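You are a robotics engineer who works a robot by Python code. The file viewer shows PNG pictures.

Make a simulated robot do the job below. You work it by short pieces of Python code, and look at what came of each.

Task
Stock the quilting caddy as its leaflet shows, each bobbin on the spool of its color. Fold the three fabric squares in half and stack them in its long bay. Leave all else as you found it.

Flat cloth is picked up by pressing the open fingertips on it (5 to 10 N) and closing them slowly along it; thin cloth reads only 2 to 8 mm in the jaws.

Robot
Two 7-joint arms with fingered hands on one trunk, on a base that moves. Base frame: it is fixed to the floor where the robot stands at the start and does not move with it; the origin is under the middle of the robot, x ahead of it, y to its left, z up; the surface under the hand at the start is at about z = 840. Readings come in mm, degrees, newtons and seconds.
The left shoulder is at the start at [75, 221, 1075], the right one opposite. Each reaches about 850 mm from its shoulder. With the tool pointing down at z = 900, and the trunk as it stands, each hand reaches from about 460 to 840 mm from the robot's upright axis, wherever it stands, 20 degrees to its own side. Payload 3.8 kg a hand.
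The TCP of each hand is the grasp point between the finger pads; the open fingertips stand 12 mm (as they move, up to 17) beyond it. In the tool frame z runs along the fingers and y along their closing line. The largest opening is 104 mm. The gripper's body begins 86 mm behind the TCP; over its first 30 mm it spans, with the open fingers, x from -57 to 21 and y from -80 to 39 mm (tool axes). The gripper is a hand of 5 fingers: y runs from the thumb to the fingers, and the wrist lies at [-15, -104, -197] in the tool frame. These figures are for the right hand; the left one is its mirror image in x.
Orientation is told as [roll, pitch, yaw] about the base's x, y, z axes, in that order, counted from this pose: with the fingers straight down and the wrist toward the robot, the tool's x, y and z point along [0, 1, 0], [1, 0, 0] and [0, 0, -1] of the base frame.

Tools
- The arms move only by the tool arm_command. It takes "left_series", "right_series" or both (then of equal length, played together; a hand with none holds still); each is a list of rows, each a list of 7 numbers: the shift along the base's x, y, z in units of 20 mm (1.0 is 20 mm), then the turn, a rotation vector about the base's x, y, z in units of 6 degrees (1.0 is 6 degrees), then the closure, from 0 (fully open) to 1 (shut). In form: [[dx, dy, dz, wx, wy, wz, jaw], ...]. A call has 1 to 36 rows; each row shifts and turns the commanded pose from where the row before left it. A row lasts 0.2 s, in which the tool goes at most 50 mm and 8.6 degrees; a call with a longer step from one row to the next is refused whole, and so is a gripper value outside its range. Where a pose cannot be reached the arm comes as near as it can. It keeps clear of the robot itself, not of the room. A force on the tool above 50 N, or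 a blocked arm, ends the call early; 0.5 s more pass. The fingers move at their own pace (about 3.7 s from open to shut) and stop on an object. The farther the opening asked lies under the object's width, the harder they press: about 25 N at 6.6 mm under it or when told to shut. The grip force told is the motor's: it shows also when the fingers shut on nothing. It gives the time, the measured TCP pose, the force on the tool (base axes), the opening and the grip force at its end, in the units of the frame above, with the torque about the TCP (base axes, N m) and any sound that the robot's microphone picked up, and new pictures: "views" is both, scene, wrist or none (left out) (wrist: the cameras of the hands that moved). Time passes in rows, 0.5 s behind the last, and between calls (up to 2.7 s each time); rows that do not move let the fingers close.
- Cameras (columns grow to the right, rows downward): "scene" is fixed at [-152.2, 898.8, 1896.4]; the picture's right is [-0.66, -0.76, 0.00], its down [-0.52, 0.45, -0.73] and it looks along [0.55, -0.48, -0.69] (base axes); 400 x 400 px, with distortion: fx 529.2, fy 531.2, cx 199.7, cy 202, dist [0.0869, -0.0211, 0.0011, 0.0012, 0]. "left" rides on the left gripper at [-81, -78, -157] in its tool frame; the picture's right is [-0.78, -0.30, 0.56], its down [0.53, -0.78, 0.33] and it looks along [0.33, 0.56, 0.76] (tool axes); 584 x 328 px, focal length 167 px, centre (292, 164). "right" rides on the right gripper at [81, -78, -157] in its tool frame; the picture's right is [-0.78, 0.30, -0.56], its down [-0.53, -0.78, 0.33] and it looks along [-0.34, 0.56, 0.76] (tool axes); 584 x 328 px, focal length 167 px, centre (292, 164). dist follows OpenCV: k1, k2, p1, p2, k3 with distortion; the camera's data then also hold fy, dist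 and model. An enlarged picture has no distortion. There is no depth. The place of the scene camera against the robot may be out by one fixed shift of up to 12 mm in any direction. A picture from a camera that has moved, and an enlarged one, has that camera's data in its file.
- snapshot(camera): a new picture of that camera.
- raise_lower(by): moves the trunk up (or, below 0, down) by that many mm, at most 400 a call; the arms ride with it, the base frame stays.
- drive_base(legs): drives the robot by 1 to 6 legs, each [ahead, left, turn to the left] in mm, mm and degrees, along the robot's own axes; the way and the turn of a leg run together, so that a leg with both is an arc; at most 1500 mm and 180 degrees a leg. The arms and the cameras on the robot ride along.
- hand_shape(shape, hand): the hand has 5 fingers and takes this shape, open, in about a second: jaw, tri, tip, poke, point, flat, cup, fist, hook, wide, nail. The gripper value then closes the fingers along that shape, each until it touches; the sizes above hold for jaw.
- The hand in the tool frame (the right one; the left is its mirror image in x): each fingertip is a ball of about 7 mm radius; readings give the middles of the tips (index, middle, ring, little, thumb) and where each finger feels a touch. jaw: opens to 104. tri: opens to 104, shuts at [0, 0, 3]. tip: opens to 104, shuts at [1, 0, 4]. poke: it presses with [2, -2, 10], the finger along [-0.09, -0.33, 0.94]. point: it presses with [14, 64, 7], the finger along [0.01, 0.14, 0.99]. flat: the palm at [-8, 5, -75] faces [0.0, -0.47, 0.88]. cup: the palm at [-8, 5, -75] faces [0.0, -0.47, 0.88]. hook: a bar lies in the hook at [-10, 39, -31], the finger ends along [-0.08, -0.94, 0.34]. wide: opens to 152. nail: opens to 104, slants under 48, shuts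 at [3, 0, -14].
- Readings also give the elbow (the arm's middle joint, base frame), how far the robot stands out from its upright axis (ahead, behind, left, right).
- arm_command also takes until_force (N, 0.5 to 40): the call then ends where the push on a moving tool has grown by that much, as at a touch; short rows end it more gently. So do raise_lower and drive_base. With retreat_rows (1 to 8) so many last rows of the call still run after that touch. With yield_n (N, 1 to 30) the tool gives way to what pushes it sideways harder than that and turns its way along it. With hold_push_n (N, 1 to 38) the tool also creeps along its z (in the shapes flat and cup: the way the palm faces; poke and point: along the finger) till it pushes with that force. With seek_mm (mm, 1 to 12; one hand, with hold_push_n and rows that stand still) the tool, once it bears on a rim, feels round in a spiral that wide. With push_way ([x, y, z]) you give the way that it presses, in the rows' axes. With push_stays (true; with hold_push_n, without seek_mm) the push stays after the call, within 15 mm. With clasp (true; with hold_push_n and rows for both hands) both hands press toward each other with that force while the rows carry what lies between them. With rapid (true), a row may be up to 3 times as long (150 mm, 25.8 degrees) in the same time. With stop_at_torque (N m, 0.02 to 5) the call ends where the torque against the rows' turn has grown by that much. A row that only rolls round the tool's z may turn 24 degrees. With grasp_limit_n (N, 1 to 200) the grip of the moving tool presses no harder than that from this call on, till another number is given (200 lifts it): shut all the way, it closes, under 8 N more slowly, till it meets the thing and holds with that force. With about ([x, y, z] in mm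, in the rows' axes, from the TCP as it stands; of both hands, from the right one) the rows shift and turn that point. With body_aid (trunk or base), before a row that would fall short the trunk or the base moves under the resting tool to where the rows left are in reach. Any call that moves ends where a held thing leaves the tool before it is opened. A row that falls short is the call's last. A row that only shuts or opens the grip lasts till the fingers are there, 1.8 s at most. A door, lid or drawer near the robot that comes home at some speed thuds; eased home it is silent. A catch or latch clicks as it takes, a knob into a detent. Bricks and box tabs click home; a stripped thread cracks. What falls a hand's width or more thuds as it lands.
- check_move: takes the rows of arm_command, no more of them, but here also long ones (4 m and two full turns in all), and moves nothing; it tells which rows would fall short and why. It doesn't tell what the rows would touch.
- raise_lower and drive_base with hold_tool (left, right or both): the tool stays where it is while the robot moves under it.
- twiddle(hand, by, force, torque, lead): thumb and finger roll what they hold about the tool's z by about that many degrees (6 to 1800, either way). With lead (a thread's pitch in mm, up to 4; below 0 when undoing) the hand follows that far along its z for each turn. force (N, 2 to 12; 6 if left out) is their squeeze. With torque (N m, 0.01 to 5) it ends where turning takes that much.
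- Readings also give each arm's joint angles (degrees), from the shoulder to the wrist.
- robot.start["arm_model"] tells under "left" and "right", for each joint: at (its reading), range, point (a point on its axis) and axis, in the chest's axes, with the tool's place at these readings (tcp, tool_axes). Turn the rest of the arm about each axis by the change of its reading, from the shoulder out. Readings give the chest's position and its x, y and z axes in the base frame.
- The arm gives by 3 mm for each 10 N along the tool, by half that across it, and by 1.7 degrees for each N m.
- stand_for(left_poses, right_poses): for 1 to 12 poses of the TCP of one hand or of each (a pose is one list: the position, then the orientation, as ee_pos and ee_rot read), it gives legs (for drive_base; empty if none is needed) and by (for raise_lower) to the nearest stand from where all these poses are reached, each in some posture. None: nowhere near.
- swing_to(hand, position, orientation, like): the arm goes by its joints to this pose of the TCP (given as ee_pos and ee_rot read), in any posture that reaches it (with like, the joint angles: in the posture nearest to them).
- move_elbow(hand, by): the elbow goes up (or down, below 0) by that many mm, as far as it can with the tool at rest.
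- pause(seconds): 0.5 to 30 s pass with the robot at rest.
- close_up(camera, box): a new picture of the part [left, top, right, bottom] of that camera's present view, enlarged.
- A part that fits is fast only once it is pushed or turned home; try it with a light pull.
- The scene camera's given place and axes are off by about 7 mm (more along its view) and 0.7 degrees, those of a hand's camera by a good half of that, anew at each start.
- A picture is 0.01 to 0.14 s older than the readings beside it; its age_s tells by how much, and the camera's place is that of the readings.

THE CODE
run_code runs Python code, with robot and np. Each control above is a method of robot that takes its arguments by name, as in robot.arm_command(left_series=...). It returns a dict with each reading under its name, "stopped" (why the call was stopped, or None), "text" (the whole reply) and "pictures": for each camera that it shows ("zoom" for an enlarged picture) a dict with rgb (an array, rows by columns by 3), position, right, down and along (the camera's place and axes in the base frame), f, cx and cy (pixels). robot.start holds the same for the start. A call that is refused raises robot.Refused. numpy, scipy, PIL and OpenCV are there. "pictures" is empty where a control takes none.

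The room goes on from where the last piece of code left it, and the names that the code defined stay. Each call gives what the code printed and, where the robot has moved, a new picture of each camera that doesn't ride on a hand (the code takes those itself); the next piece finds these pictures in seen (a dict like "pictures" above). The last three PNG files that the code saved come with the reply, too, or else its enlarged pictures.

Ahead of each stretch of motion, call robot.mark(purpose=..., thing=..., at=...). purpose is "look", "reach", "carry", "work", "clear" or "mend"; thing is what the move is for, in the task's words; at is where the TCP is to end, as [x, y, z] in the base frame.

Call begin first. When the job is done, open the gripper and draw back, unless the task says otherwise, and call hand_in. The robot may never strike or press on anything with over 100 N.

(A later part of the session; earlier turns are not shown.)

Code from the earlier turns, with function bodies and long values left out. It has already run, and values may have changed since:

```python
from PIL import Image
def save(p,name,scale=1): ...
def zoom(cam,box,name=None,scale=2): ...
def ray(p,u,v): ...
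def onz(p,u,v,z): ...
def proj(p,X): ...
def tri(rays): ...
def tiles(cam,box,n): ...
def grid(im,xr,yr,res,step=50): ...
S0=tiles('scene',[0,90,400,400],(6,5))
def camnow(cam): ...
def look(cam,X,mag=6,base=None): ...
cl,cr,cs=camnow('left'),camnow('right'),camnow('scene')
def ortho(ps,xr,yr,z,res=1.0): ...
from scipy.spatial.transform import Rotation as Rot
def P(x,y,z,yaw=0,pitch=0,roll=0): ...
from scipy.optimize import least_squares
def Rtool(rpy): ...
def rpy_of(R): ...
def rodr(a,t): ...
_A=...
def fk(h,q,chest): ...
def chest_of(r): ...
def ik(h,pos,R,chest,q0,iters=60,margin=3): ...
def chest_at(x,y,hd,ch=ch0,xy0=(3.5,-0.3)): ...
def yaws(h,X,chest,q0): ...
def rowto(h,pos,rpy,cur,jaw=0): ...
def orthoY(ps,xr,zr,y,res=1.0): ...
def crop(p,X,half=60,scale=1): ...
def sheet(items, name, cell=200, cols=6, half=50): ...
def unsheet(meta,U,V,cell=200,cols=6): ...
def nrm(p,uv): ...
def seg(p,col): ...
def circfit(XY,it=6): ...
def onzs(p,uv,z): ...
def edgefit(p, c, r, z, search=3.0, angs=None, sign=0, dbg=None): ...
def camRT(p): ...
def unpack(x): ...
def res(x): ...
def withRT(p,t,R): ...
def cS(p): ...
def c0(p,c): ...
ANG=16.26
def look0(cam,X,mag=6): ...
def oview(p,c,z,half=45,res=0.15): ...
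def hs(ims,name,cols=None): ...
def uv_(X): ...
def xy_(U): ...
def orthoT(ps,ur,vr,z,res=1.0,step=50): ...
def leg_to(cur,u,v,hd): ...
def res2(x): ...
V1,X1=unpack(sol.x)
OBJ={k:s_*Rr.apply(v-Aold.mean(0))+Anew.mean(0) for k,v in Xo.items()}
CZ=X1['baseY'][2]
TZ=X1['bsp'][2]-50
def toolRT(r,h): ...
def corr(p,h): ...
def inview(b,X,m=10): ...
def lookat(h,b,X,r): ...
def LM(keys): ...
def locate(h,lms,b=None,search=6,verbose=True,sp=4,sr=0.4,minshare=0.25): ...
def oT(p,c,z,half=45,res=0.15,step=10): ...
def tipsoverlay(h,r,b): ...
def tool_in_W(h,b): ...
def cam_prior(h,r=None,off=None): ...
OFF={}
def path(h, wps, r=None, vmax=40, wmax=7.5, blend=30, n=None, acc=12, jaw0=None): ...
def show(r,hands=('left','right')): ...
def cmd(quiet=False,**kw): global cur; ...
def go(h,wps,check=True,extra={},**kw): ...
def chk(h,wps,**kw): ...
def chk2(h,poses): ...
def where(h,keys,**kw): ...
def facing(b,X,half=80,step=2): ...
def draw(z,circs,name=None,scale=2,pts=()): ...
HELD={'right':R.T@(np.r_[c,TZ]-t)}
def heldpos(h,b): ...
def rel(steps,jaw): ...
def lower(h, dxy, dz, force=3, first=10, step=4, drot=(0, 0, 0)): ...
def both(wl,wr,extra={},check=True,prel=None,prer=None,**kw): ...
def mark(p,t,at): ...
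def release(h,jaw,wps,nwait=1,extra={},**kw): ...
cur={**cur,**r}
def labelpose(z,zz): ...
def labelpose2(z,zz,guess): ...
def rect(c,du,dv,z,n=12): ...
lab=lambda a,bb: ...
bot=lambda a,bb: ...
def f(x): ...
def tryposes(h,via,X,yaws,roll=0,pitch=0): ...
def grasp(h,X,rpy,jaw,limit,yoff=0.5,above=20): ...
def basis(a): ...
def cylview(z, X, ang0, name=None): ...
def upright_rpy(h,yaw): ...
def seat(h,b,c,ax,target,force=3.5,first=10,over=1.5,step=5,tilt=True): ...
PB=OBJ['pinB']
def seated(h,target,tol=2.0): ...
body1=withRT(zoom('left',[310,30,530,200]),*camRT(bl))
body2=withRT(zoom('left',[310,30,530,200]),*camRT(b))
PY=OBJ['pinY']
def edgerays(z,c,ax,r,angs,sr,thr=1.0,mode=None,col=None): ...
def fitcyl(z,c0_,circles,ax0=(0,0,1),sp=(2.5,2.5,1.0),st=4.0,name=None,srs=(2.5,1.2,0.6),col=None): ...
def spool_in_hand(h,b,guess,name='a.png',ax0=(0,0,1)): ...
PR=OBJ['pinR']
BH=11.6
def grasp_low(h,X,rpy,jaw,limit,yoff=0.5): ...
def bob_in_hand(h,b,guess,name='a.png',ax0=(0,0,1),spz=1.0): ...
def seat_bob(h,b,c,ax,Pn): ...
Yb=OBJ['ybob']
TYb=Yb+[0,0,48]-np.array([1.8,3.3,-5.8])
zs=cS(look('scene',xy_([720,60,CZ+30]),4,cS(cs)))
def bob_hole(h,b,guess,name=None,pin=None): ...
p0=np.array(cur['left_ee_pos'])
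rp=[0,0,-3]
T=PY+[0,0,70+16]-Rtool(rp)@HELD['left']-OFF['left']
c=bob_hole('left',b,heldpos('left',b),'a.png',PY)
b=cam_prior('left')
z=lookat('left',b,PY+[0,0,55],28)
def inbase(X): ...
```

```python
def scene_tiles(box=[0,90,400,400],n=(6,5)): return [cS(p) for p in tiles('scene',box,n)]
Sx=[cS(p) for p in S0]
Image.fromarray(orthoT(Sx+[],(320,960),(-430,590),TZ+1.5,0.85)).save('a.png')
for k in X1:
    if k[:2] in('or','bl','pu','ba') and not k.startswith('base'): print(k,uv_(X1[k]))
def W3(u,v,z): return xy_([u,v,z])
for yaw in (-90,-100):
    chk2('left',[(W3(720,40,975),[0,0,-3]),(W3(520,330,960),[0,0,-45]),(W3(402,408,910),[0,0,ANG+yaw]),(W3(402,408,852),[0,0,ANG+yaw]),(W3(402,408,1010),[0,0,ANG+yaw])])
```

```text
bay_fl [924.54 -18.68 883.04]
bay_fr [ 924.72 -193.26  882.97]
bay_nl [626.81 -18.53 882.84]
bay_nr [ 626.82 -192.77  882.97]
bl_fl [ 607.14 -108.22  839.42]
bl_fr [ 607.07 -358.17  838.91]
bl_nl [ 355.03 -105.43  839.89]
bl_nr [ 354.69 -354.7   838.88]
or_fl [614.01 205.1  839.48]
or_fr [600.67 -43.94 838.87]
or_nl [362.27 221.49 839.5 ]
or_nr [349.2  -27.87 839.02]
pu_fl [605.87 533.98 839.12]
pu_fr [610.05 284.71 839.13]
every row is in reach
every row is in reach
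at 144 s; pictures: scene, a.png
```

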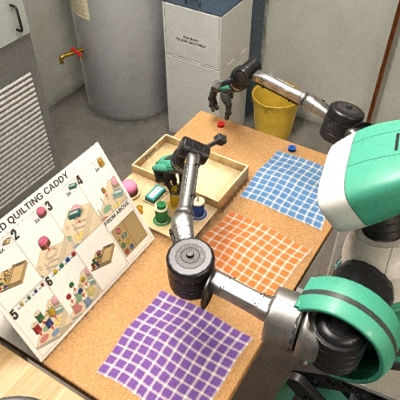

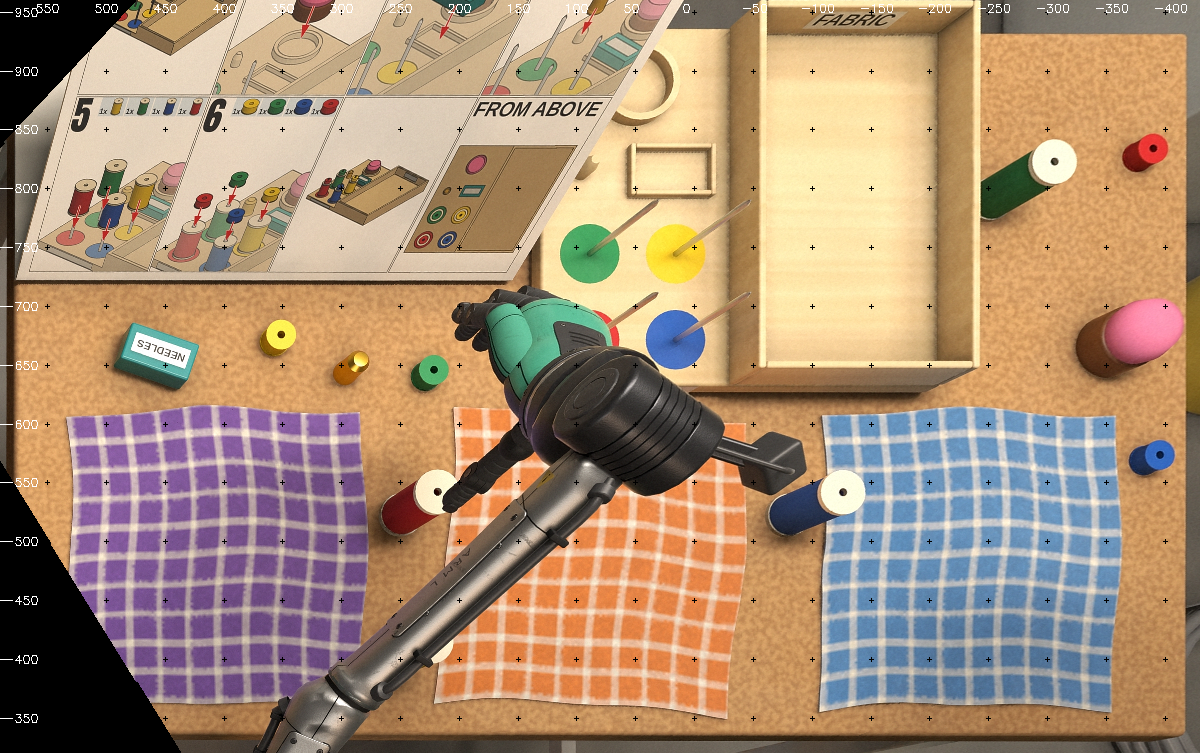

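```python
p0=np.array(cur['left_ee_pos']);TL=W3(400,408,TZ+75)-np.array([3,1,-4.5])
mark('clear','yellow bobbin',TL)
r=release('left',0.62,[(p0+[0,0,52],None),(W3(640,150,978),[0,0,-15],0.55),(W3(450,370,965),[0,0,-62],0.5),(TL,[0,0,ANG-90],0.5)],blend=35)
OFF['right']=np.array([0.3,6,0.3])
b=where('right',['rbob'],search=3)
Rb=OBJ['rbob'];assert np.linalg.norm(OFF['right']-[0.3,6,0.3])<4
mark('reach','red bobbin',Rb+[0,0,12])
r=grasp_low('right',Rb,[0,0,-7],0.6,10,yoff=0.5)
b=cam_prior('right');c=bob_hole('right',b,Rb,'a.png')
zs=cS(look('scene',xy_([720,60,CZ+30]),4,cS(cs)));save(zs,'b.png',2)
```

```text
t 149.3 stopped None {}
  left [266.2, 502.2, 915.9] [0.3, -0.2, -73.6] F [0.2, 0.4, -0.1] open 50.4 grip 0.1 elbow [-78.0, 633.1, 1094.1] q [95.5, 112.0, -76.2, 136.8, 130.7, -76.5, -67.3]
  * left joints allow a turn about the tool's z of: [80.0, -20.0]
  fit [('rbob', np.float64(0.99), 0.08)]
  cam W-told [-0.07  4.3  -1.13] [0.2  0.11 0.56] vs prior [ 2.3   0.3  -0.86  0.07 -0.1   0.03]
  tool in W [ 902.93 -130.36  890.86] [-0.12  0.01 -7.07] OFF [ 2.93  6.54 -0.54]
t 154.8 stopped None {}
  right [896.5, -137.7, 851.1] [-0.2, 0.0, -7.1] F [0.2, 0.0, 0.9] open 12.6 grip 8.8 elbow [462.0, -159.8, 1048.1] q [93.7, 44.9, -73.5, 39.0, -113.5, 55.8, -160.7]
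  * left_mean force: [0.19, 0.38, -0.08]
  * right_mean force: [-0.27, -0.06, 1.41]
  * right_touch: [[7.6, 10.1, 4.3], [-3.8, 4.9, 3.8], -, -, [1.6, -11.0, 2.8]]
  * right joints allow a turn about the tool's z of: [40.0, 0.0]
  * a touch in row 10; it went on from row 11
  TCP above table 12.870834205452752
  rim [ 900.47 -126.21] 12.14 0.55 hole [ 900.29 -126.64] 3.27 1.0
  in tool [ 4.64  0.29 12.85]
at 155 s; pictures: scene, a.png, b.png
```

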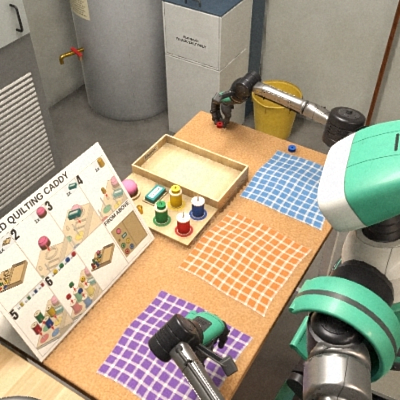

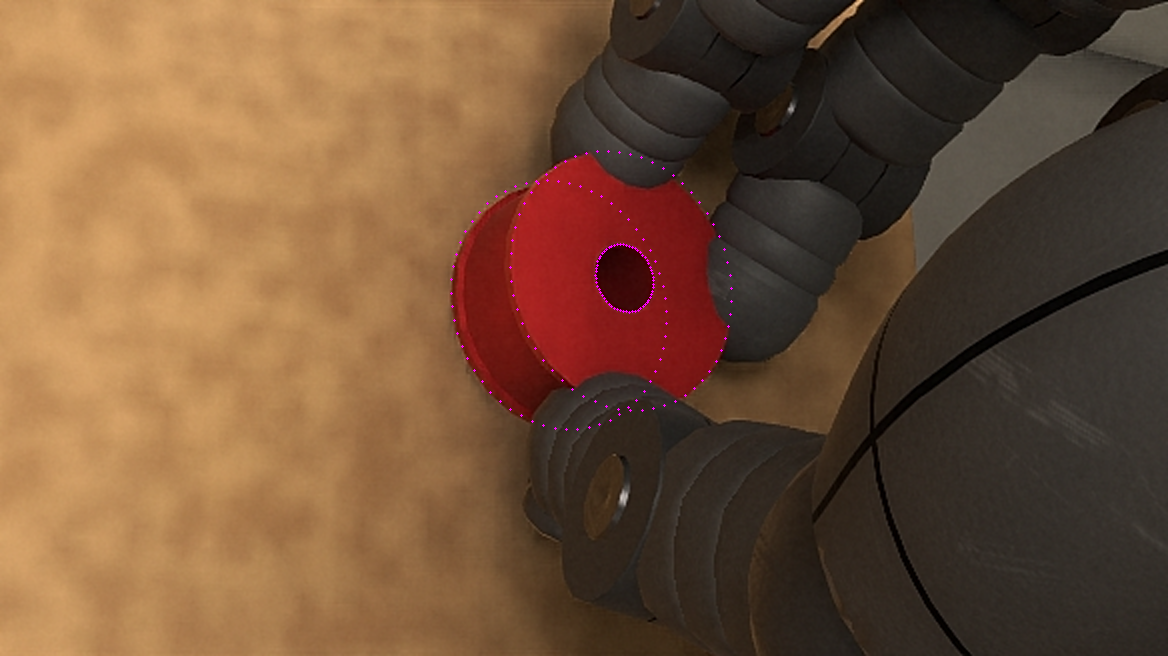

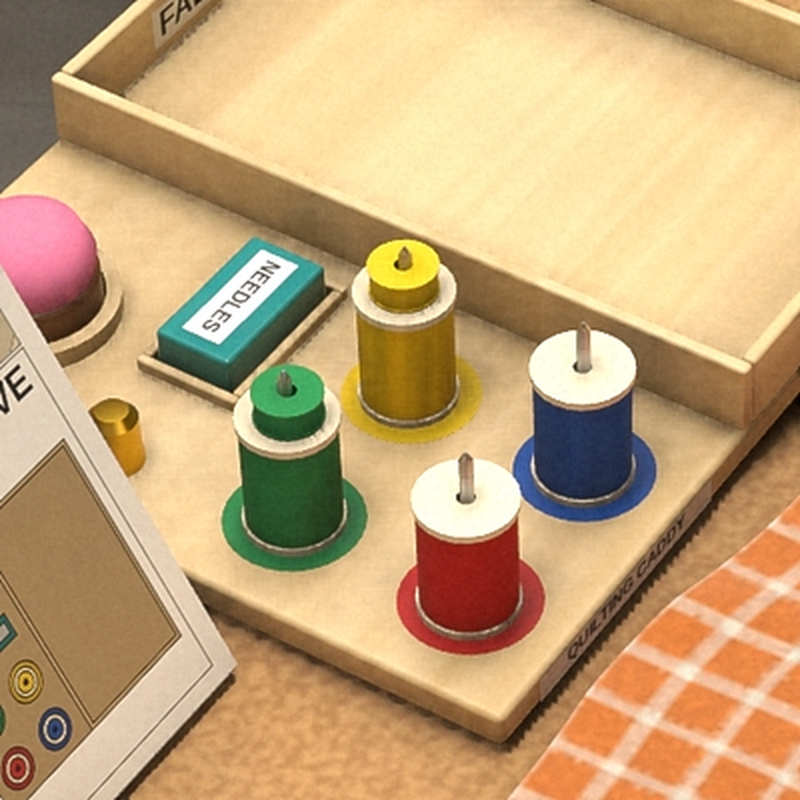

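```python
r=robot.pause(seconds=1.0);cur={**cur,**r};print(r['time_s'],r['right_touch'],r['right_opening'],r['right_grip_force'],r['right_fingertips'])
b=cam_prior('right');c=bob_hole('right',b,c,None)
```

```text
155.8 [[6.9, 9.6, 5.4], [-3.2, 4.5, 3.5], None, None, [2.4, -11.3, 2.9]] 12.0 6.8 [[9.1, 14.0, 4.4], [-9.4, 7.1, 3.0], [-25.2, -4.2, -63.9], [-37.1, -4.1, -71.3], [0.5, -16.6, 2.5]]
  rim [ 900.27 -126.38] 12.5 0.63 hole [ 900.24 -126.37] 3.29 1.0
  in tool [ 4.68  0.03 12.95]
at 156 s; pictures: scene, 595_zoom.png
```

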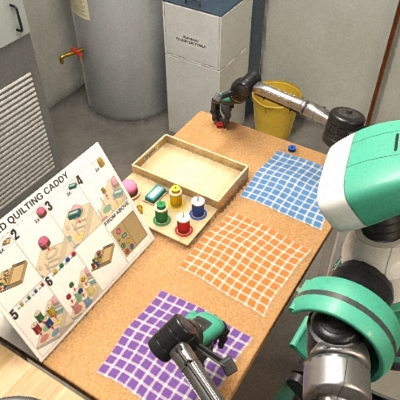

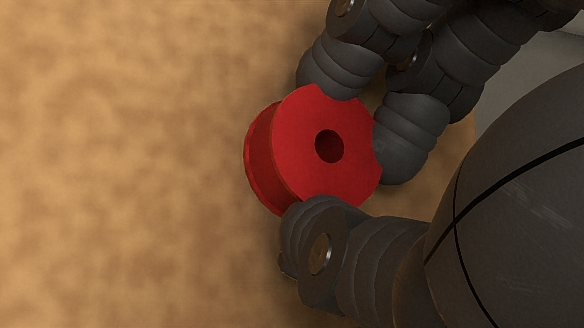

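```python
mark('carry','red bobbin',PR+[0,0,63]);p0=np.array(cur['right_ee_pos'])
OFF['right']=np.array([-3.4,3.4,-0.2]);rp=[0,0,28]
T=PR+[0,0,70+16]-Rtool(rp)@HELD['right']-OFF['right']
r=go('right',[(p0+[-8,8,85],None),(T+xy_([35,-150,20]),[0,0,22]),(T+xy_([3,-15,16]),rp),(T,None)],blend=35,vmax=36)
b=where('right',['pinY','pinG','pinB','pinR'],search=3);c=bob_hole('right',b,heldpos('right',b),'a.png',PR);print(c-PR)
```

```text
t 160.3 stopped None {}
  right [615.1, 274.8, 952.2] [0.5, 0.0, 28.2] F [0.1, -0.2, 0.2] open 11.7 grip 10.0 elbow [482.1, -107.0, 1077.0] q [101.6, 34.1, -76.5, 104.8, -118.7, 81.9, -122.9]
  * right_touch: [[6.3, 9.7, 3.9], [-3.9, 5.8, 3.9], -, -, [0.8, -10.8, 3.5]]
  * right joints allow a turn about the tool's z of: [130.0, -30.0]
  fit [('pinY', np.float64(0.55), 0.71), ('pinG', np.float64(0.77), 0.18), ('pinB', np.float64(0.79), 0.19), ('pinR', np.float64(0.87), 0.13)]
  cam W-told [-2.51 -4.38  1.23] [0.86 0.84 0.73] vs prior [ 1.95 -4.41  1.98  0.81  0.6   0.24]
  tool in W [612.11 276.47 952.45] [ 1.5   0.15 28.44] OFF [-2.99  1.67  0.25]
  rim [609.96 280.59] 12.44 0.6 hole [610.32 280.49] 3.22 1.0
  in tool [ 4.05  0.38 12.94]
[ 0.99 -1.75 85.98]
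at 160 s; pictures: scene, a.png
```

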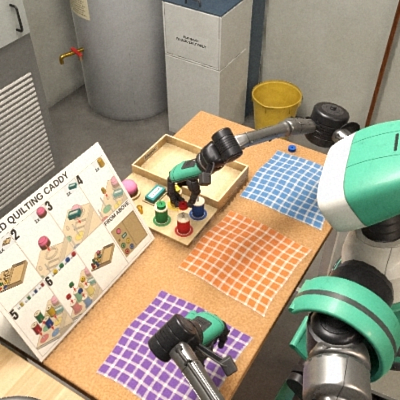

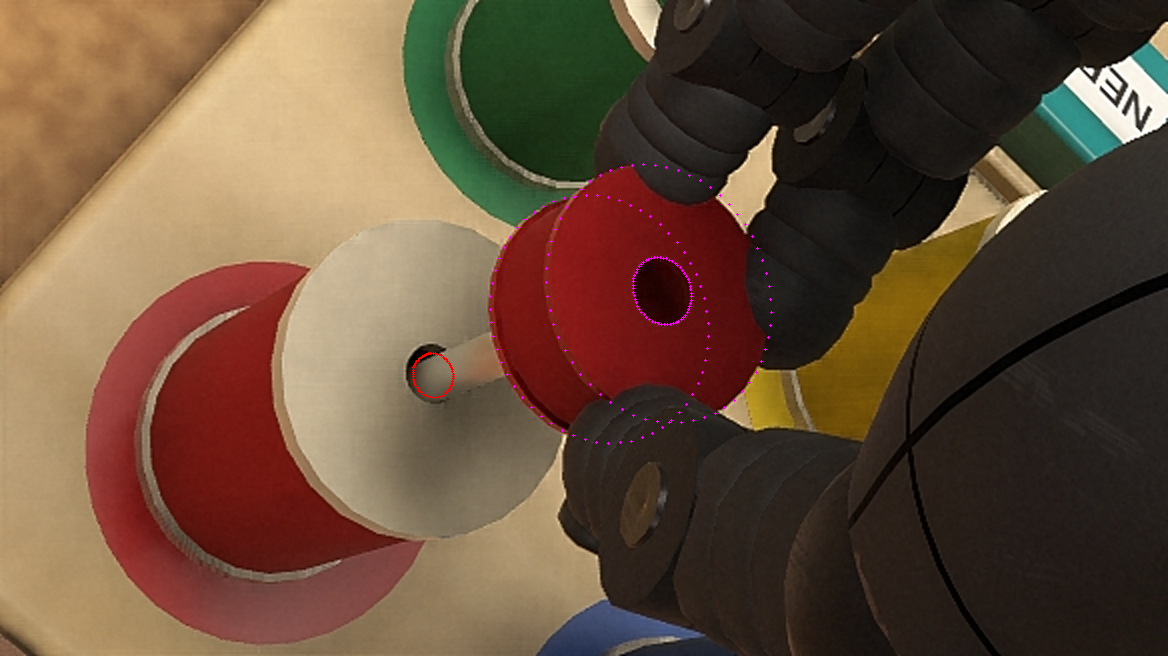

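```python
OFF['right']=np.array([-3.4,3.4,-0.2])
b=where('right',['pinG','pinB','pinR'],search=3,sr=0.25);c=bob_hole('right',b,heldpos('right',b),'a.png',PR);print(c-PR)
```

```text
fit [('pinG', np.float64(0.75), 0.14), ('pinB', np.float64(0.81), 0.19), ('pinR', np.float64(0.84), 0.14)]
  cam W-told [-4.81 -0.4  -0.65] [0.06 0.27 0.55] vs prior [-0.36 -0.43  0.1   0.01  0.03  0.06]
  tool in W [611.29 277.92 952.04] [ 0.52  0.02 28.26] OFF [-3.81  3.12 -0.16]
  rim [609.13 282.01] 12.5 0.58 hole [609.53 281.93] 3.24 1.0
  in tool [ 4.25  0.35 12.94]
[ 0.2  -0.31 85.5 ]
at 160 s; pictures: a.png
```

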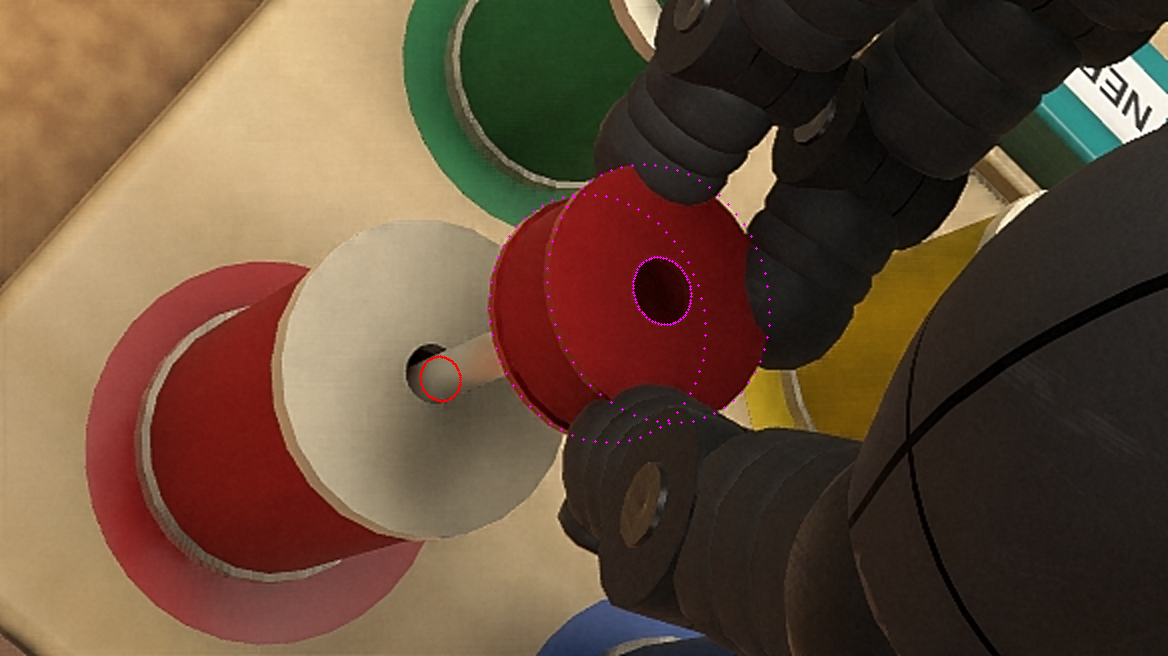

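```python
r=seat_bob('right',b,c+[0.4,-0.7,0],np.array([0,0,1.]),PR)
b=cam_prior('right');z=lookat('right',b,PR+[0,0,55],28);save(z,'a.png',2)
assert seated('right',PR+[0,0,50])
p0=np.array(cur['right_ee_pos']);Bb=OBJ['bbob'];TBb=Bb+[0,0,48]-np.array([0,5,0])
mark('clear','red bobbin',TBb)
r=release('right',0.6,[(p0+[0,0,52],None),(W3(630,-100,965),[0,0,12],0.58),(TBb+xy_([5,15,45]),[0,0,-8],0.58),(TBb,[0,0,-10],0.58)],blend=30)
OFF['right']=np.array([0,5,0.]);b=where('right',['bbob'],search=4);save(b,'b.png',2)
```

```text
shift [ -0.6    1.01 -35.5 ] turn [0. 0. 0.]
t 162.7 stopped None {}
  right [614.5, 275.8, 917.0] [0.5, -0.1, 28.3] F [0.1, -0.3, 2.5] open 11.7 grip 9.8 elbow [481.0, -109.9, 1061.9] q [98.5, 34.7, -78.9, 105.9, -122.4, 78.9, -121.2]
  * right_touch: [[7.0, 10.7, 4.8], [-3.4, 5.0, 4.0], -, -, [1.2, -11.4, 2.4]]
  * right joints allow a turn about the tool's z of: [140.0, -40.0]
  underside above its seat [-0.37  0.69  0.3 ]
t 167.9 stopped None {}
  right [653.1, -214.3, 884.1] [-0.1, 0.2, -10.0] F [0.1, 0.0, 0.1] open 41.7 grip 0.0 elbow [241.9, -330.8, 1090.1] q [90.5, 102.6, -78.3, 113.3, -112.3, 60.0, -136.3]
  * right joints allow a turn about the tool's z of: [80.0, -20.0]
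  fit [('bbob', np.float64(0.99), 0.07)]
  cam W-told [-1.18  3.31 -1.42] [0.19 0.04 0.62] vs prior [ 1.78  0.4  -0.73  0.03 -0.09  0.03]
  tool in W [ 655.16 -208.79  883.43] [-0.06  0.12 -9.97] OFF [ 2.06  5.51 -0.67]
at 168 s; pictures: scene, a.png, b.png
```

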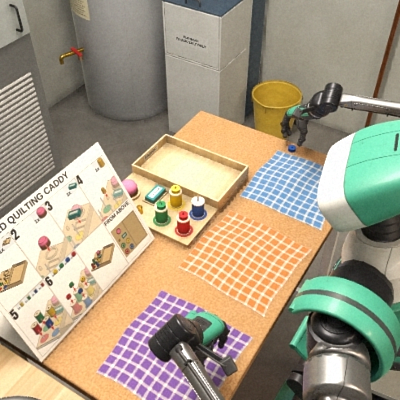

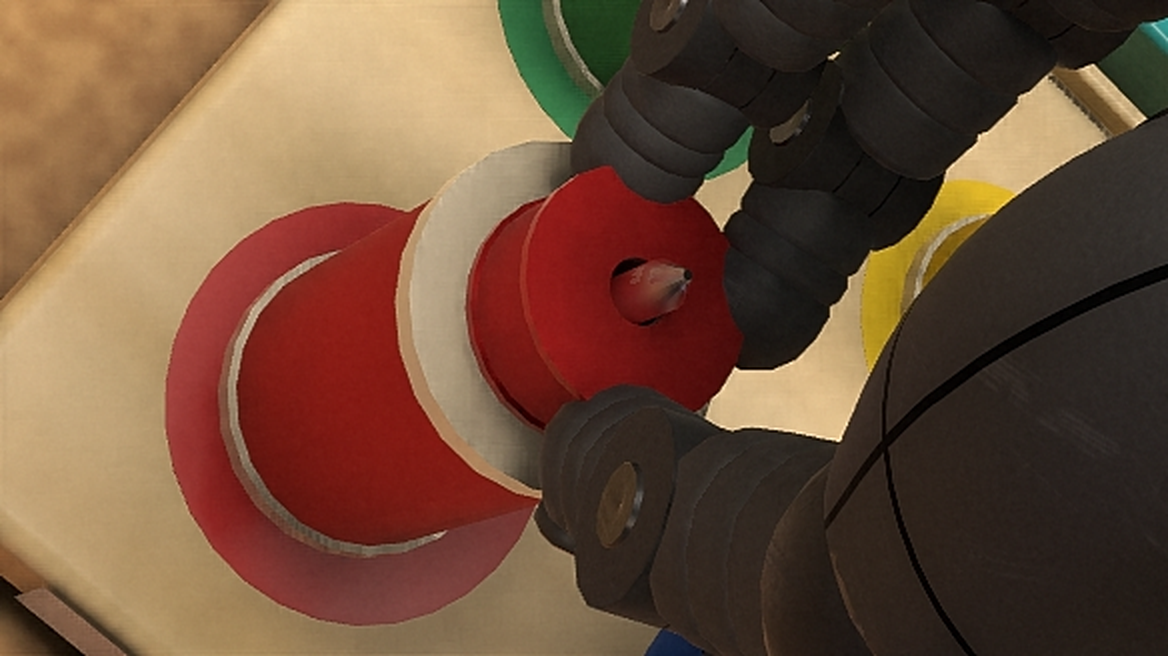

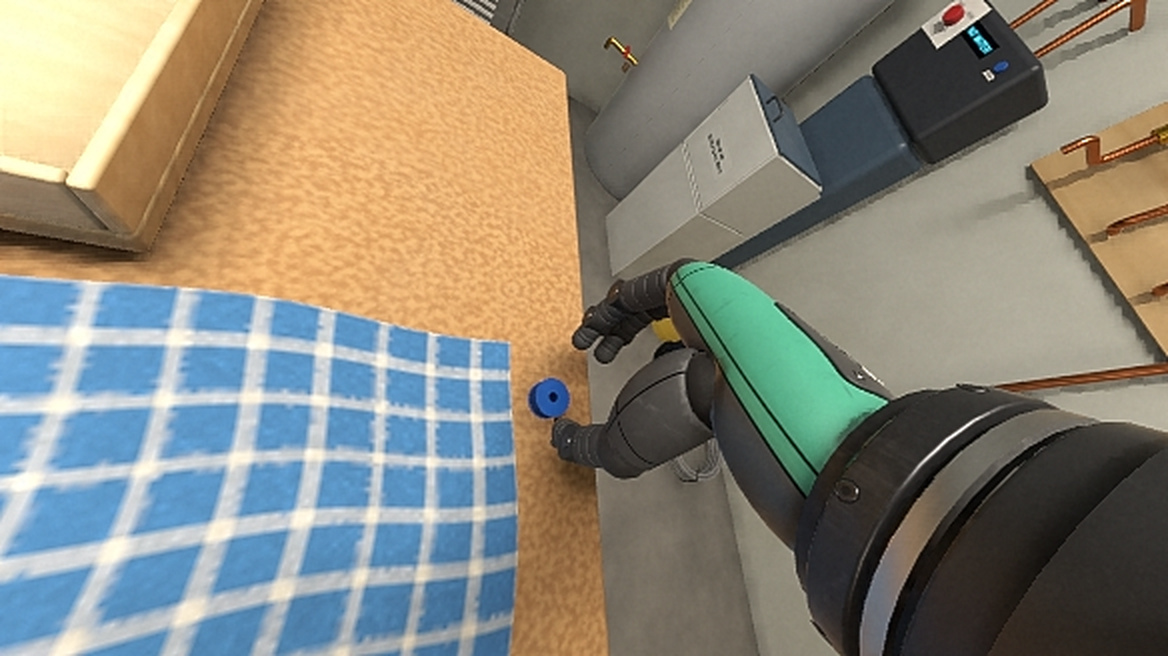

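```python
mark('reach','blue bobbin',Bb+[0,0,12])
rp=[0,0,2];r=grasp_low('right',Bb+Rtool(rp)@np.array([0.5,0,0]),rp,0.6,10,yoff=0.5)
b=cam_prior('right');c=bob_hole('right',b,Bb,'a.png')
```

```text
t 172.8 stopped None {}
  right [651.0, -212.6, 851.8] [-0.2, -0.1, 1.7] F [-1.1, -0.4, 2.7] open 10.5 grip 10.4 elbow [237.0, -331.9, 1092.1] q [87.4, 103.8, -81.6, 111.3, -106.5, 48.8, -150.7]
  * left_mean force: [-0.07, 0.3, 0.2]
  * right_mean force: [-0.82, -0.27, 2.05]
  * right_touch: [[7.8, 8.6, 3.7], [-6.4, 7.6, 3.7], -, -, [2.1, -13.8, 5.0]]
  * right joints allow a turn about the tool's z of: [330.0, -10.0]
  * a touch in row 10; it went on from row 11
  TCP above table 13.438799359448694
  rim [ 652.68 -207.25] 12.48 0.58 hole [ 652.69 -207.28] 3.29 1.0
  in tool [-0.13 -0.4  13.44]
at 173 s; pictures: scene, a.png
```

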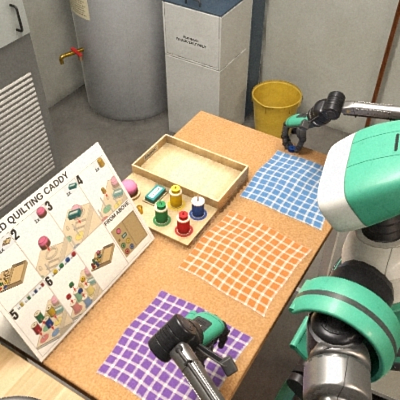

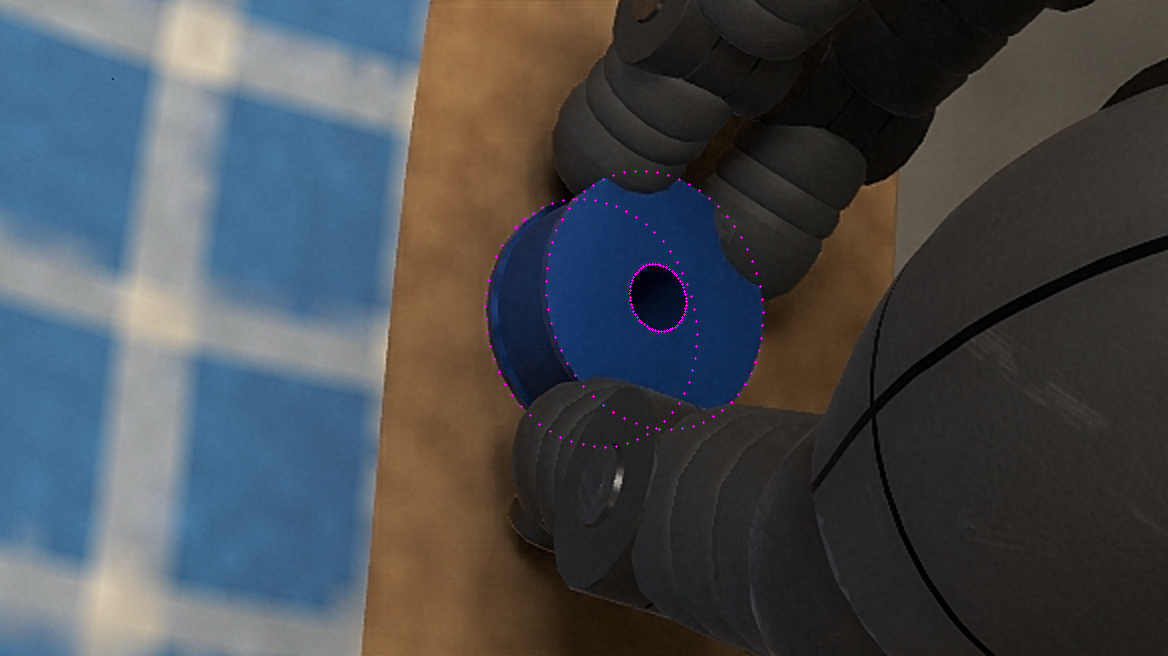

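```python
mark('carry','blue bobbin',PB+[0,0,63]);p0=np.array(cur['right_ee_pos'])
OFF['right']=np.array([-3.4,3.5,0.0]);rp=[0,0,30]
T=PB+[0,0,70+16]-Rtool(rp)@HELD['right']-OFF['right']
r=go('right',[(p0+[0,8,85],None),(T+xy_([-25,-130,18]),[0,0,24]),(T+xy_([-2,-12,14]),rp),(T,None)],blend=35,vmax=36)
b=where('right',['pinG','pinB','pinR'],search=3,sr=0.25);c=bob_hole('right',b,heldpos('right',b),'a.png',PB);print(c-PB)
```

```text
t 176.8 stopped None {}
  right [633.6, 209.9, 952.6] [0.1, 0.0, 30.2] F [-0.1, -0.1, 0.1] open 11.1 grip 10.0 elbow [463.0, -163.1, 1068.0] q [99.0, 45.5, -73.0, 109.4, -115.6, 79.3, -131.7]
  * right_touch: [[7.5, 9.1, 4.3], [-5.7, 7.4, 3.7], -, -, [2.2, -13.6, 3.3]]
  * right joints allow a turn about the tool's z of: [150.0, -30.0]
  fit [('pinG', np.float64(0.89), 0.12), ('pinB', np.float64(0.87), 0.18), ('pinR', np.float64(0.86), 0.13)]
  cam W-told [-4.35  0.44 -0.2 ] [-0.09  0.19  0.48] vs prior [-0.35  0.65  0.3  -0.11 -0.11 -0.09]
  tool in W [630.11 213.56 953.17] [-0.05 -0.04 30.11] OFF [-3.49  3.66  0.57]
  rim [629.58 213.55] 12.62 0.48 hole [629.95 213.44] 3.27 1.0
  in tool [-0.01 -0.2  13.44]
[ 0.55  0.35 86.09]
at 177 s; pictures: scene, a.png
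```

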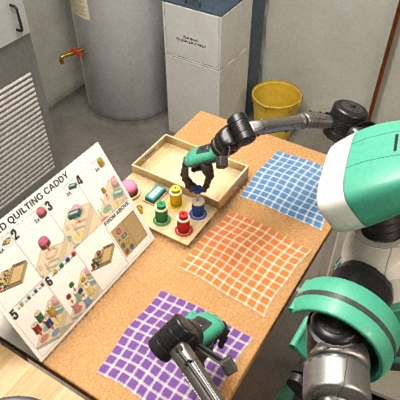

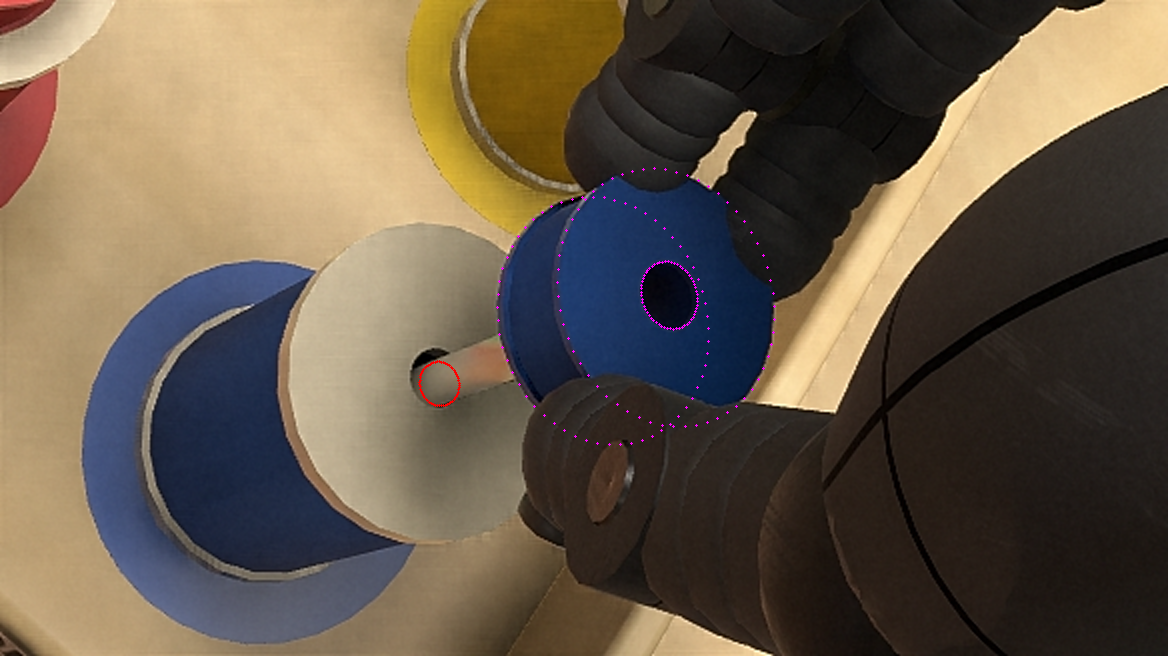

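```python
r=seat_bob('right',b,c+[0,-0.3,0],np.array([0,0,1.]),PB)
b=cam_prior('right');z=lookat('right',b,PB+[0,0,55],28);save(z,'a.png',2)
def rel_stand(u,v,th,X,rpy):
    # a pose as it would lie if the robot stood at (u,v,th), told in the present stand
    x,y,hd=cur['robot x, y, heading'];S=xy_([u,v,0]);d=hd-(ANG+th)
    return Rot.from_euler('z',d,degrees=True).apply(np.array(X)-S)+[x,y,0],[rpy[0],rpy[1],rpy[2]+d]
chk2('right',[(W3(664,28,990),[0,0,30]),(W3(590,250,990),[0,0,ANG+60]),(W3(570,408,920),[0,0,ANG+90]),(W3(570,408,850),[0,0,ANG+90])])
chk2('right',[(W3(664,28,990),[0,0,30]),rel_stand(190,-30,0,W3(860,-200,1000),[0,0,ANG+90]),rel_stand(190,-30,0,W3(860,-65,875),[0,0,ANG+90])])
print(cur['chest position'],cur['trunk travel left (down, up)'])
```

```text
shift [ -0.55  -0.05 -36.09] turn [0. 0. 0.]
t 179.2 stopped None {}
  right [632.6, 210.3, 916.9] [0.1, -0.1, 30.2] F [0.0, -0.4, 2.8] open 11.1 grip 9.8 elbow [460.0, -166.9, 1053.9] q [95.5, 46.4, -75.0, 110.7, -119.5, 76.0, -130.2]
  * right_touch: [[8.4, 8.7, 3.9], [-6.1, 7.6, 3.9], -, -, [2.1, -12.2, 3.4]]
  * right joints allow a turn about the tool's z of: [320.0, -30.0]
  underside above its seat [-0.45  0.79  0.39]
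right hand would fall short: row 3, 4 (row 3: joint 7 at its end (1 is at the shoulder); short by 106.0 mm and 18.0 degrees; another posture of the arm reaches the last pose; with body_aid the robot looks for a place from which the rows are in reach)
right hand would fall short: row 2, 3 (row 2: joint 7 at its end (1 is at the shoulder); short by 88.0 mm and 49.0 degrees; another posture of the arm reaches the last pose; with body_aid the robot looks for a place from which the rows are in reach)
[98.2, 160.4, 1084.3] [-162.0, 294.0]
at 179 s; pictures: scene, a.png
```

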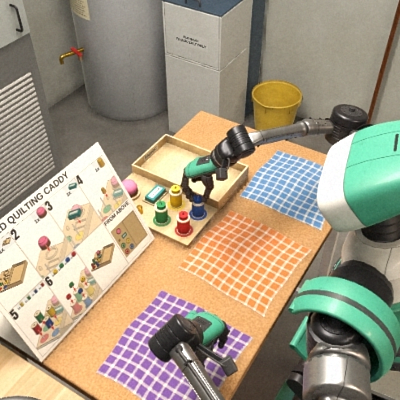

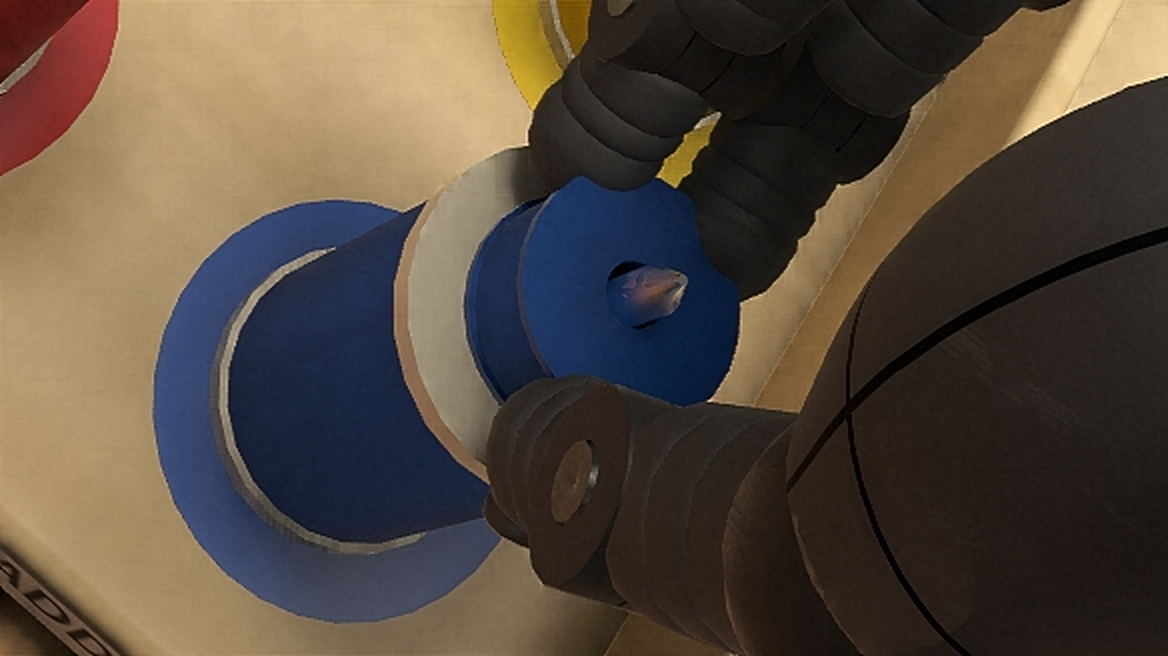

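```python
def ik2(h,pos,rpy,q0,chest=None,q3=-78):
    chest=chest or chest_of(cur);R=Rtool(rpy);rg=_A[h]['rg']
    def f(q):
        p,Rc,_,_=fk(h,q,chest);return np.r_[p-pos,200*Rot.from_matrix(R@Rc.T).as_rotvec(),0.02*(q[2]-q3)]
    s=least_squares(f,np.clip(q0,rg[:,0]+1,rg[:,1]-1),bounds=(rg[:,0],rg[:,1]));return s.x,np.linalg.norm(s.fun[:6])
np.set_printoptions(precision=0,suppress=True)
YR=[0,0,ANG+90];YL=[0,0,ANG-90]
cases=[('purple pick',(105,128,-0.6),570,408,850),('purple up',(105,128,-0.6),570,408,1000),
('bay high',(190,-30,0),860,-220,1000),('bay low',(190,-30,0),860,-65,875),
('orange pick',(100,-60,0),570,86,850),('orange up',(100,-60,0),570,86,1000),('blue pick',(100,-60,0),570,-235,850),('blue up',(100,-60,0),570,-235,1000)]
for n,S,u,v,zz in cases:
    X,rp=rel_stand(*S,W3(u,v,zz),YR)
    qa,ea=ik2('right',X,rp,np.array([100,40,-78,80,100,-70,-30.]));qb,eb=ik2('right',X,rp,np.array([100,40,-78,80,-80,70,150.]))
    X,rp=rel_stand(*S,W3(u-170,v,zz),YL);ql,el=ik2('left',X,rp,np.array([100,60,-78,110,110,-70,-40.]))
    print('%12s'%n,qa,round(ea),qb,round(eb),'L',ql,round(el))
np.set_printoptions(precision=2,suppress=True)
```

```text
purple pick [ 90. -15. -78.  58.  85. -61. -23.] 0 [ 90. -15. -78.  58. -95.  62. 157.] 0 L [ 82. 111. -78. 136. 126. -65. -75.] 0
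   purple up [112. -17. -78.  52. 105. -68. -22.] 0 [112. -17. -78.  52. -75.  68. 158.] 0 L [117. 104. -78. 131. 136. -91. -54.] 0
    bay high [ 113.   12.  -78.   11.  115. -100.  -84.] 4 [113.  12. -78.  11. -65. 100.  96.] 4 L [110.   1. -78.  67. 106. -70. -24.] 0
     bay low [100.   6. -78.  26. 113. -80. -73.] 0 [100.   6. -78.  26. -67.  80. 107.] 0 L [ 93.  30. -78.  94. 100. -65. -31.] 0
 orange pick [ 89.  13. -78.  87.  88. -63. -20.] 0 [ 89.  13. -78.  87. -92.  63. 160.] 0 L [ 83.  87. -76. 144. 108. -57. -40.] 3
   orange up [110.  12. -78.  83. 106. -69. -18.] 0 [110.  12. -78.  83. -74.  69. 162.] 0 L [118.  83. -78. 139. 131. -73. -30.] 0
   blue pick [ 89.  65. -78. 107. 113. -67. -54.] 0 [ 89.  65. -78. 107. -67.  67. 126.] 0 L [ 80.  11. -78. 116.  65. -70.  10.] 0
     blue up [110.  62. -78. 103. 124. -81. -46.] 0 [110.  62. -78. 103. -56.  81. 134.] 0 L [114.  12. -78. 112.  97. -63.  14.] 0
at 179 s; pictures: none, as the robot has not moved
```

```python
def handpts(h,p,R):
    s=1 if h=='right' else -1
    L=np.array([[0,35,11],[0,-35,11],[-58,40,-50],[24,50,-50],[-58,-80,-100],[21,-80,-100],[100,-90,-170],[81,-60,-140]],float)*[s,1,1]
    return p+L@R.T
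def simswing(h,qa,qb,n=11):
    for s in np.linspace(0,1,n):
        q=qa+(qb-qa)*s;p,R,pts_,_=fk(h,q,chest_of(cur));HP=np.array([uv_(x) for x in handpts(h,p,R)])
        dl=min((719+0.6*(x[2]-838)-x[0])*0.857 if x[1]>140 else 999 for x in HP)
        print('%.1f'%s,'tcp',uv_(p).round(),'min z',HP[:,2].min().round(),'u',HP[:,0].min().round(),HP[:,0].max().round(),'v',HP[:,1].min().round(),HP[:,1].max().round(),'leaflet',round(dl),'elbow',uv_(pts_[3]).round())
qa,e=ik2('right',W3(620,40,1000),[0,0,35],np.array(cur['right_joint angles']),q3=-72);print(qa,e)
qb,e=ik2('right',W3(570,300,990),YR,np.array([105,-5,-78,65,100,-68,-22.]));print(qb,e)
simswing('right',qa,qb)
```

```text
[ 105.83   46.9   -72.    115.76 -107.52   82.91 -131.12] 5.202404903448485e-13
[108.53   6.39 -78.    79.67 103.79 -67.84 -17.21] 5.402012164510528e-13
0.0 tcp [ 620.   40. 1000.] min z 989.0 u 503.0 677.0 v -41.0 106.0 leaflet 999 elbow [ 393. -291. 1096.]
0.1 tcp [ 568.  143. 1022.] min z 1008.0 u 512.0 636.0 v 23.0 162.0 leaflet 192 elbow [ 406. -275. 1097.]
0.2 tcp [ 526.  221. 1089.] min z 1049.0 u 491.0 596.0 v 82.0 244.0 leaflet 224 elbow [ 418. -259. 1098.]
0.3 tcp [ 520.  265. 1177.] min z 1102.0 u 491.0 608.0 v 103.0 293.0 leaflet 276 elbow [ 429. -241. 1100.]
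0.4 tcp [ 558.  282. 1254.] min z 1170.0 u 508.0 664.0 v 93.0 313.0 leaflet 278 elbow [ 439. -222. 1102.]
0.5 tcp [ 628.  283. 1287.] min z 1199.0 u 549.0 692.0 v 96.0 318.0 leaflet 223 elbow [ 447. -203. 1103.]
0.6 tcp [ 700.  282. 1264.] min z 1131.0 u 607.0 714.0 v 112.0 318.0 leaflet 195 elbow [ 454. -184. 1105.]
0.7 tcp [ 742.  286. 1193.] min z 1084.0 u 627.0 762.0 v 138.0 322.0 leaflet 150 elbow [ 459. -164. 1106.]
0.8 tcp [ 731.  294. 1103.] min z 1077.0 u 559.0 749.0 v 165.0 331.0 leaflet 108 elbow [ 463. -143. 1107.]
0.9 tcp [ 668.  302. 1026.] min z 1014.0 u 501.0 687.0 v 189.0 345.0 leaflet 127 elbow [ 466. -123. 1109.]
1.0 tcp [570. 300. 990.] min z 979.0 u 470.0 628.0 v 210.0 350.0 leaflet 182 elbow [ 467. -102. 1110.]
at 179 s; pictures: none, as the robot has not moved
```

```python
p0=np.array(cur['right_ee_pos'])
mark('clear','blue bobbin',W3(590,50,1035))
r=release('right',0.6,[(p0+[0,0,60],None),(W3(590,50,1035),[0,0,40],0.5)],blend=25)
mark('reach','purple fabric square',W3(570,408,850))
qb,e=ik2('right',W3(565,290,1020),YR,qb)
try:
    r=robot.swing_to(hand='right',position=[float(x) for x in W3(565,290,1020)],orientation=[0,0,ANG+90],like=[float(x) for x in qb]);cur={**cur,**r};show(r,['right'])
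except robot.Refused as e: print('refused',e)
zs=cS(look('scene',xy_([740,60,CZ+30]),3.5,cS(cs)));save(zs,'b.png',2)
```

```text
t 182.4 stopped None {}
  right [552.2, 212.2, 1033.2] [-0.1, 0.0, 40.1] F [0.2, 0.1, 0.3] open 51.3 grip 0.1 elbow [460.0, -166.9, 1097.9] q [105.7, 46.1, -65.0, 118.4, -102.9, 87.6, -133.9]
  * right joints allow a turn about the tool's z of: [310.0, -30.0]
t 187.2 stopped None {}
  right [461.9, 437.1, 1019.3] [0.0, 0.0, 106.3] F [0.1, 0.0, -0.1] open 51.3 grip 0.1 elbow [475.0, 23.0, 1135.0] q [113.2, 8.2, -79.1, 80.5, 108.8, -68.2, -17.2]
at 187 s; pictures: scene, b.png
```

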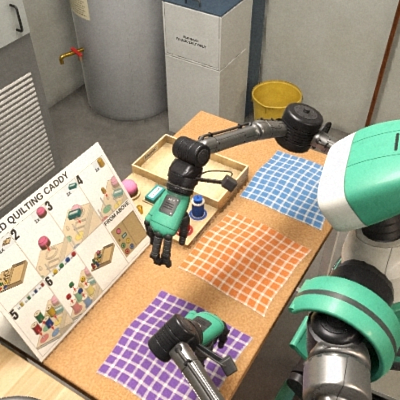

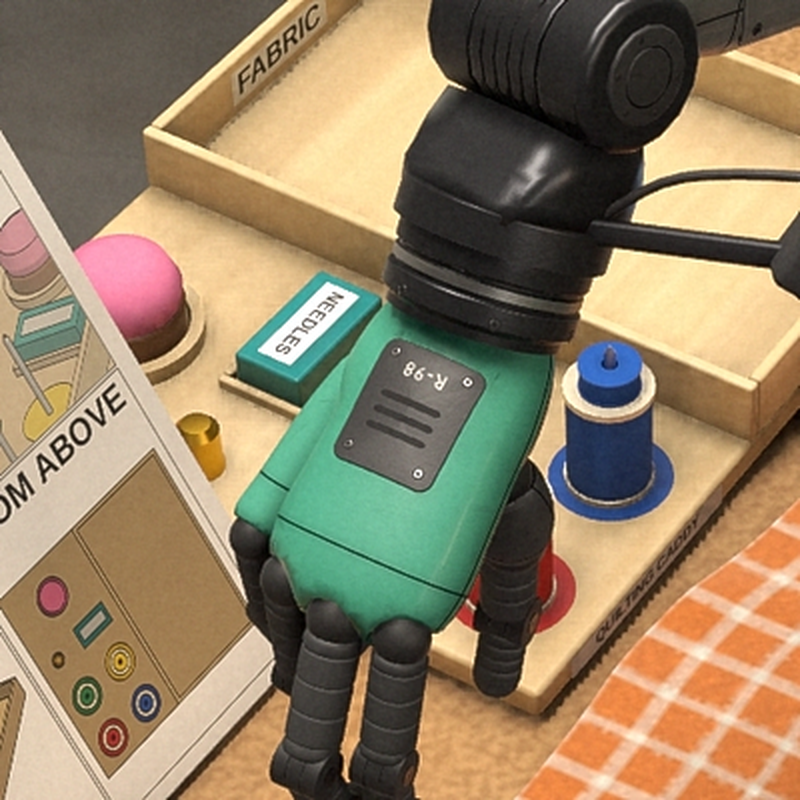

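```python
def hand_tiles(h,b,n=(4,3)):
    return [withRT(p,*camRT(b)) for p in tiles(h,[0,0,584,328],n)]
OFF['right']=np.array([0,3,0.]);OFF['left']=np.array([3,1,-4.5])
bR=cam_prior('right');bL=cam_prior('left')
TR_=hand_tiles('right',bR);TL_=hand_tiles('left',bL)
ur,vr=(320,660),(220,580)
hs([orthoT(TR_,ur,vr,TZ+1.5,0.6,20),orthoT(TL_,ur,vr,TZ+1.5,0.6,20)],'a.png')
Image.fromarray(orthoT(Sx,ur,vr,TZ+1.5,0.6,20)).save('b.png')
hs([np.asarray(bR['rgb']),np.asarray(bL['rgb'])],'c.png')
```

```text
at 187 s; pictures: a.png, b.png, c.png
```

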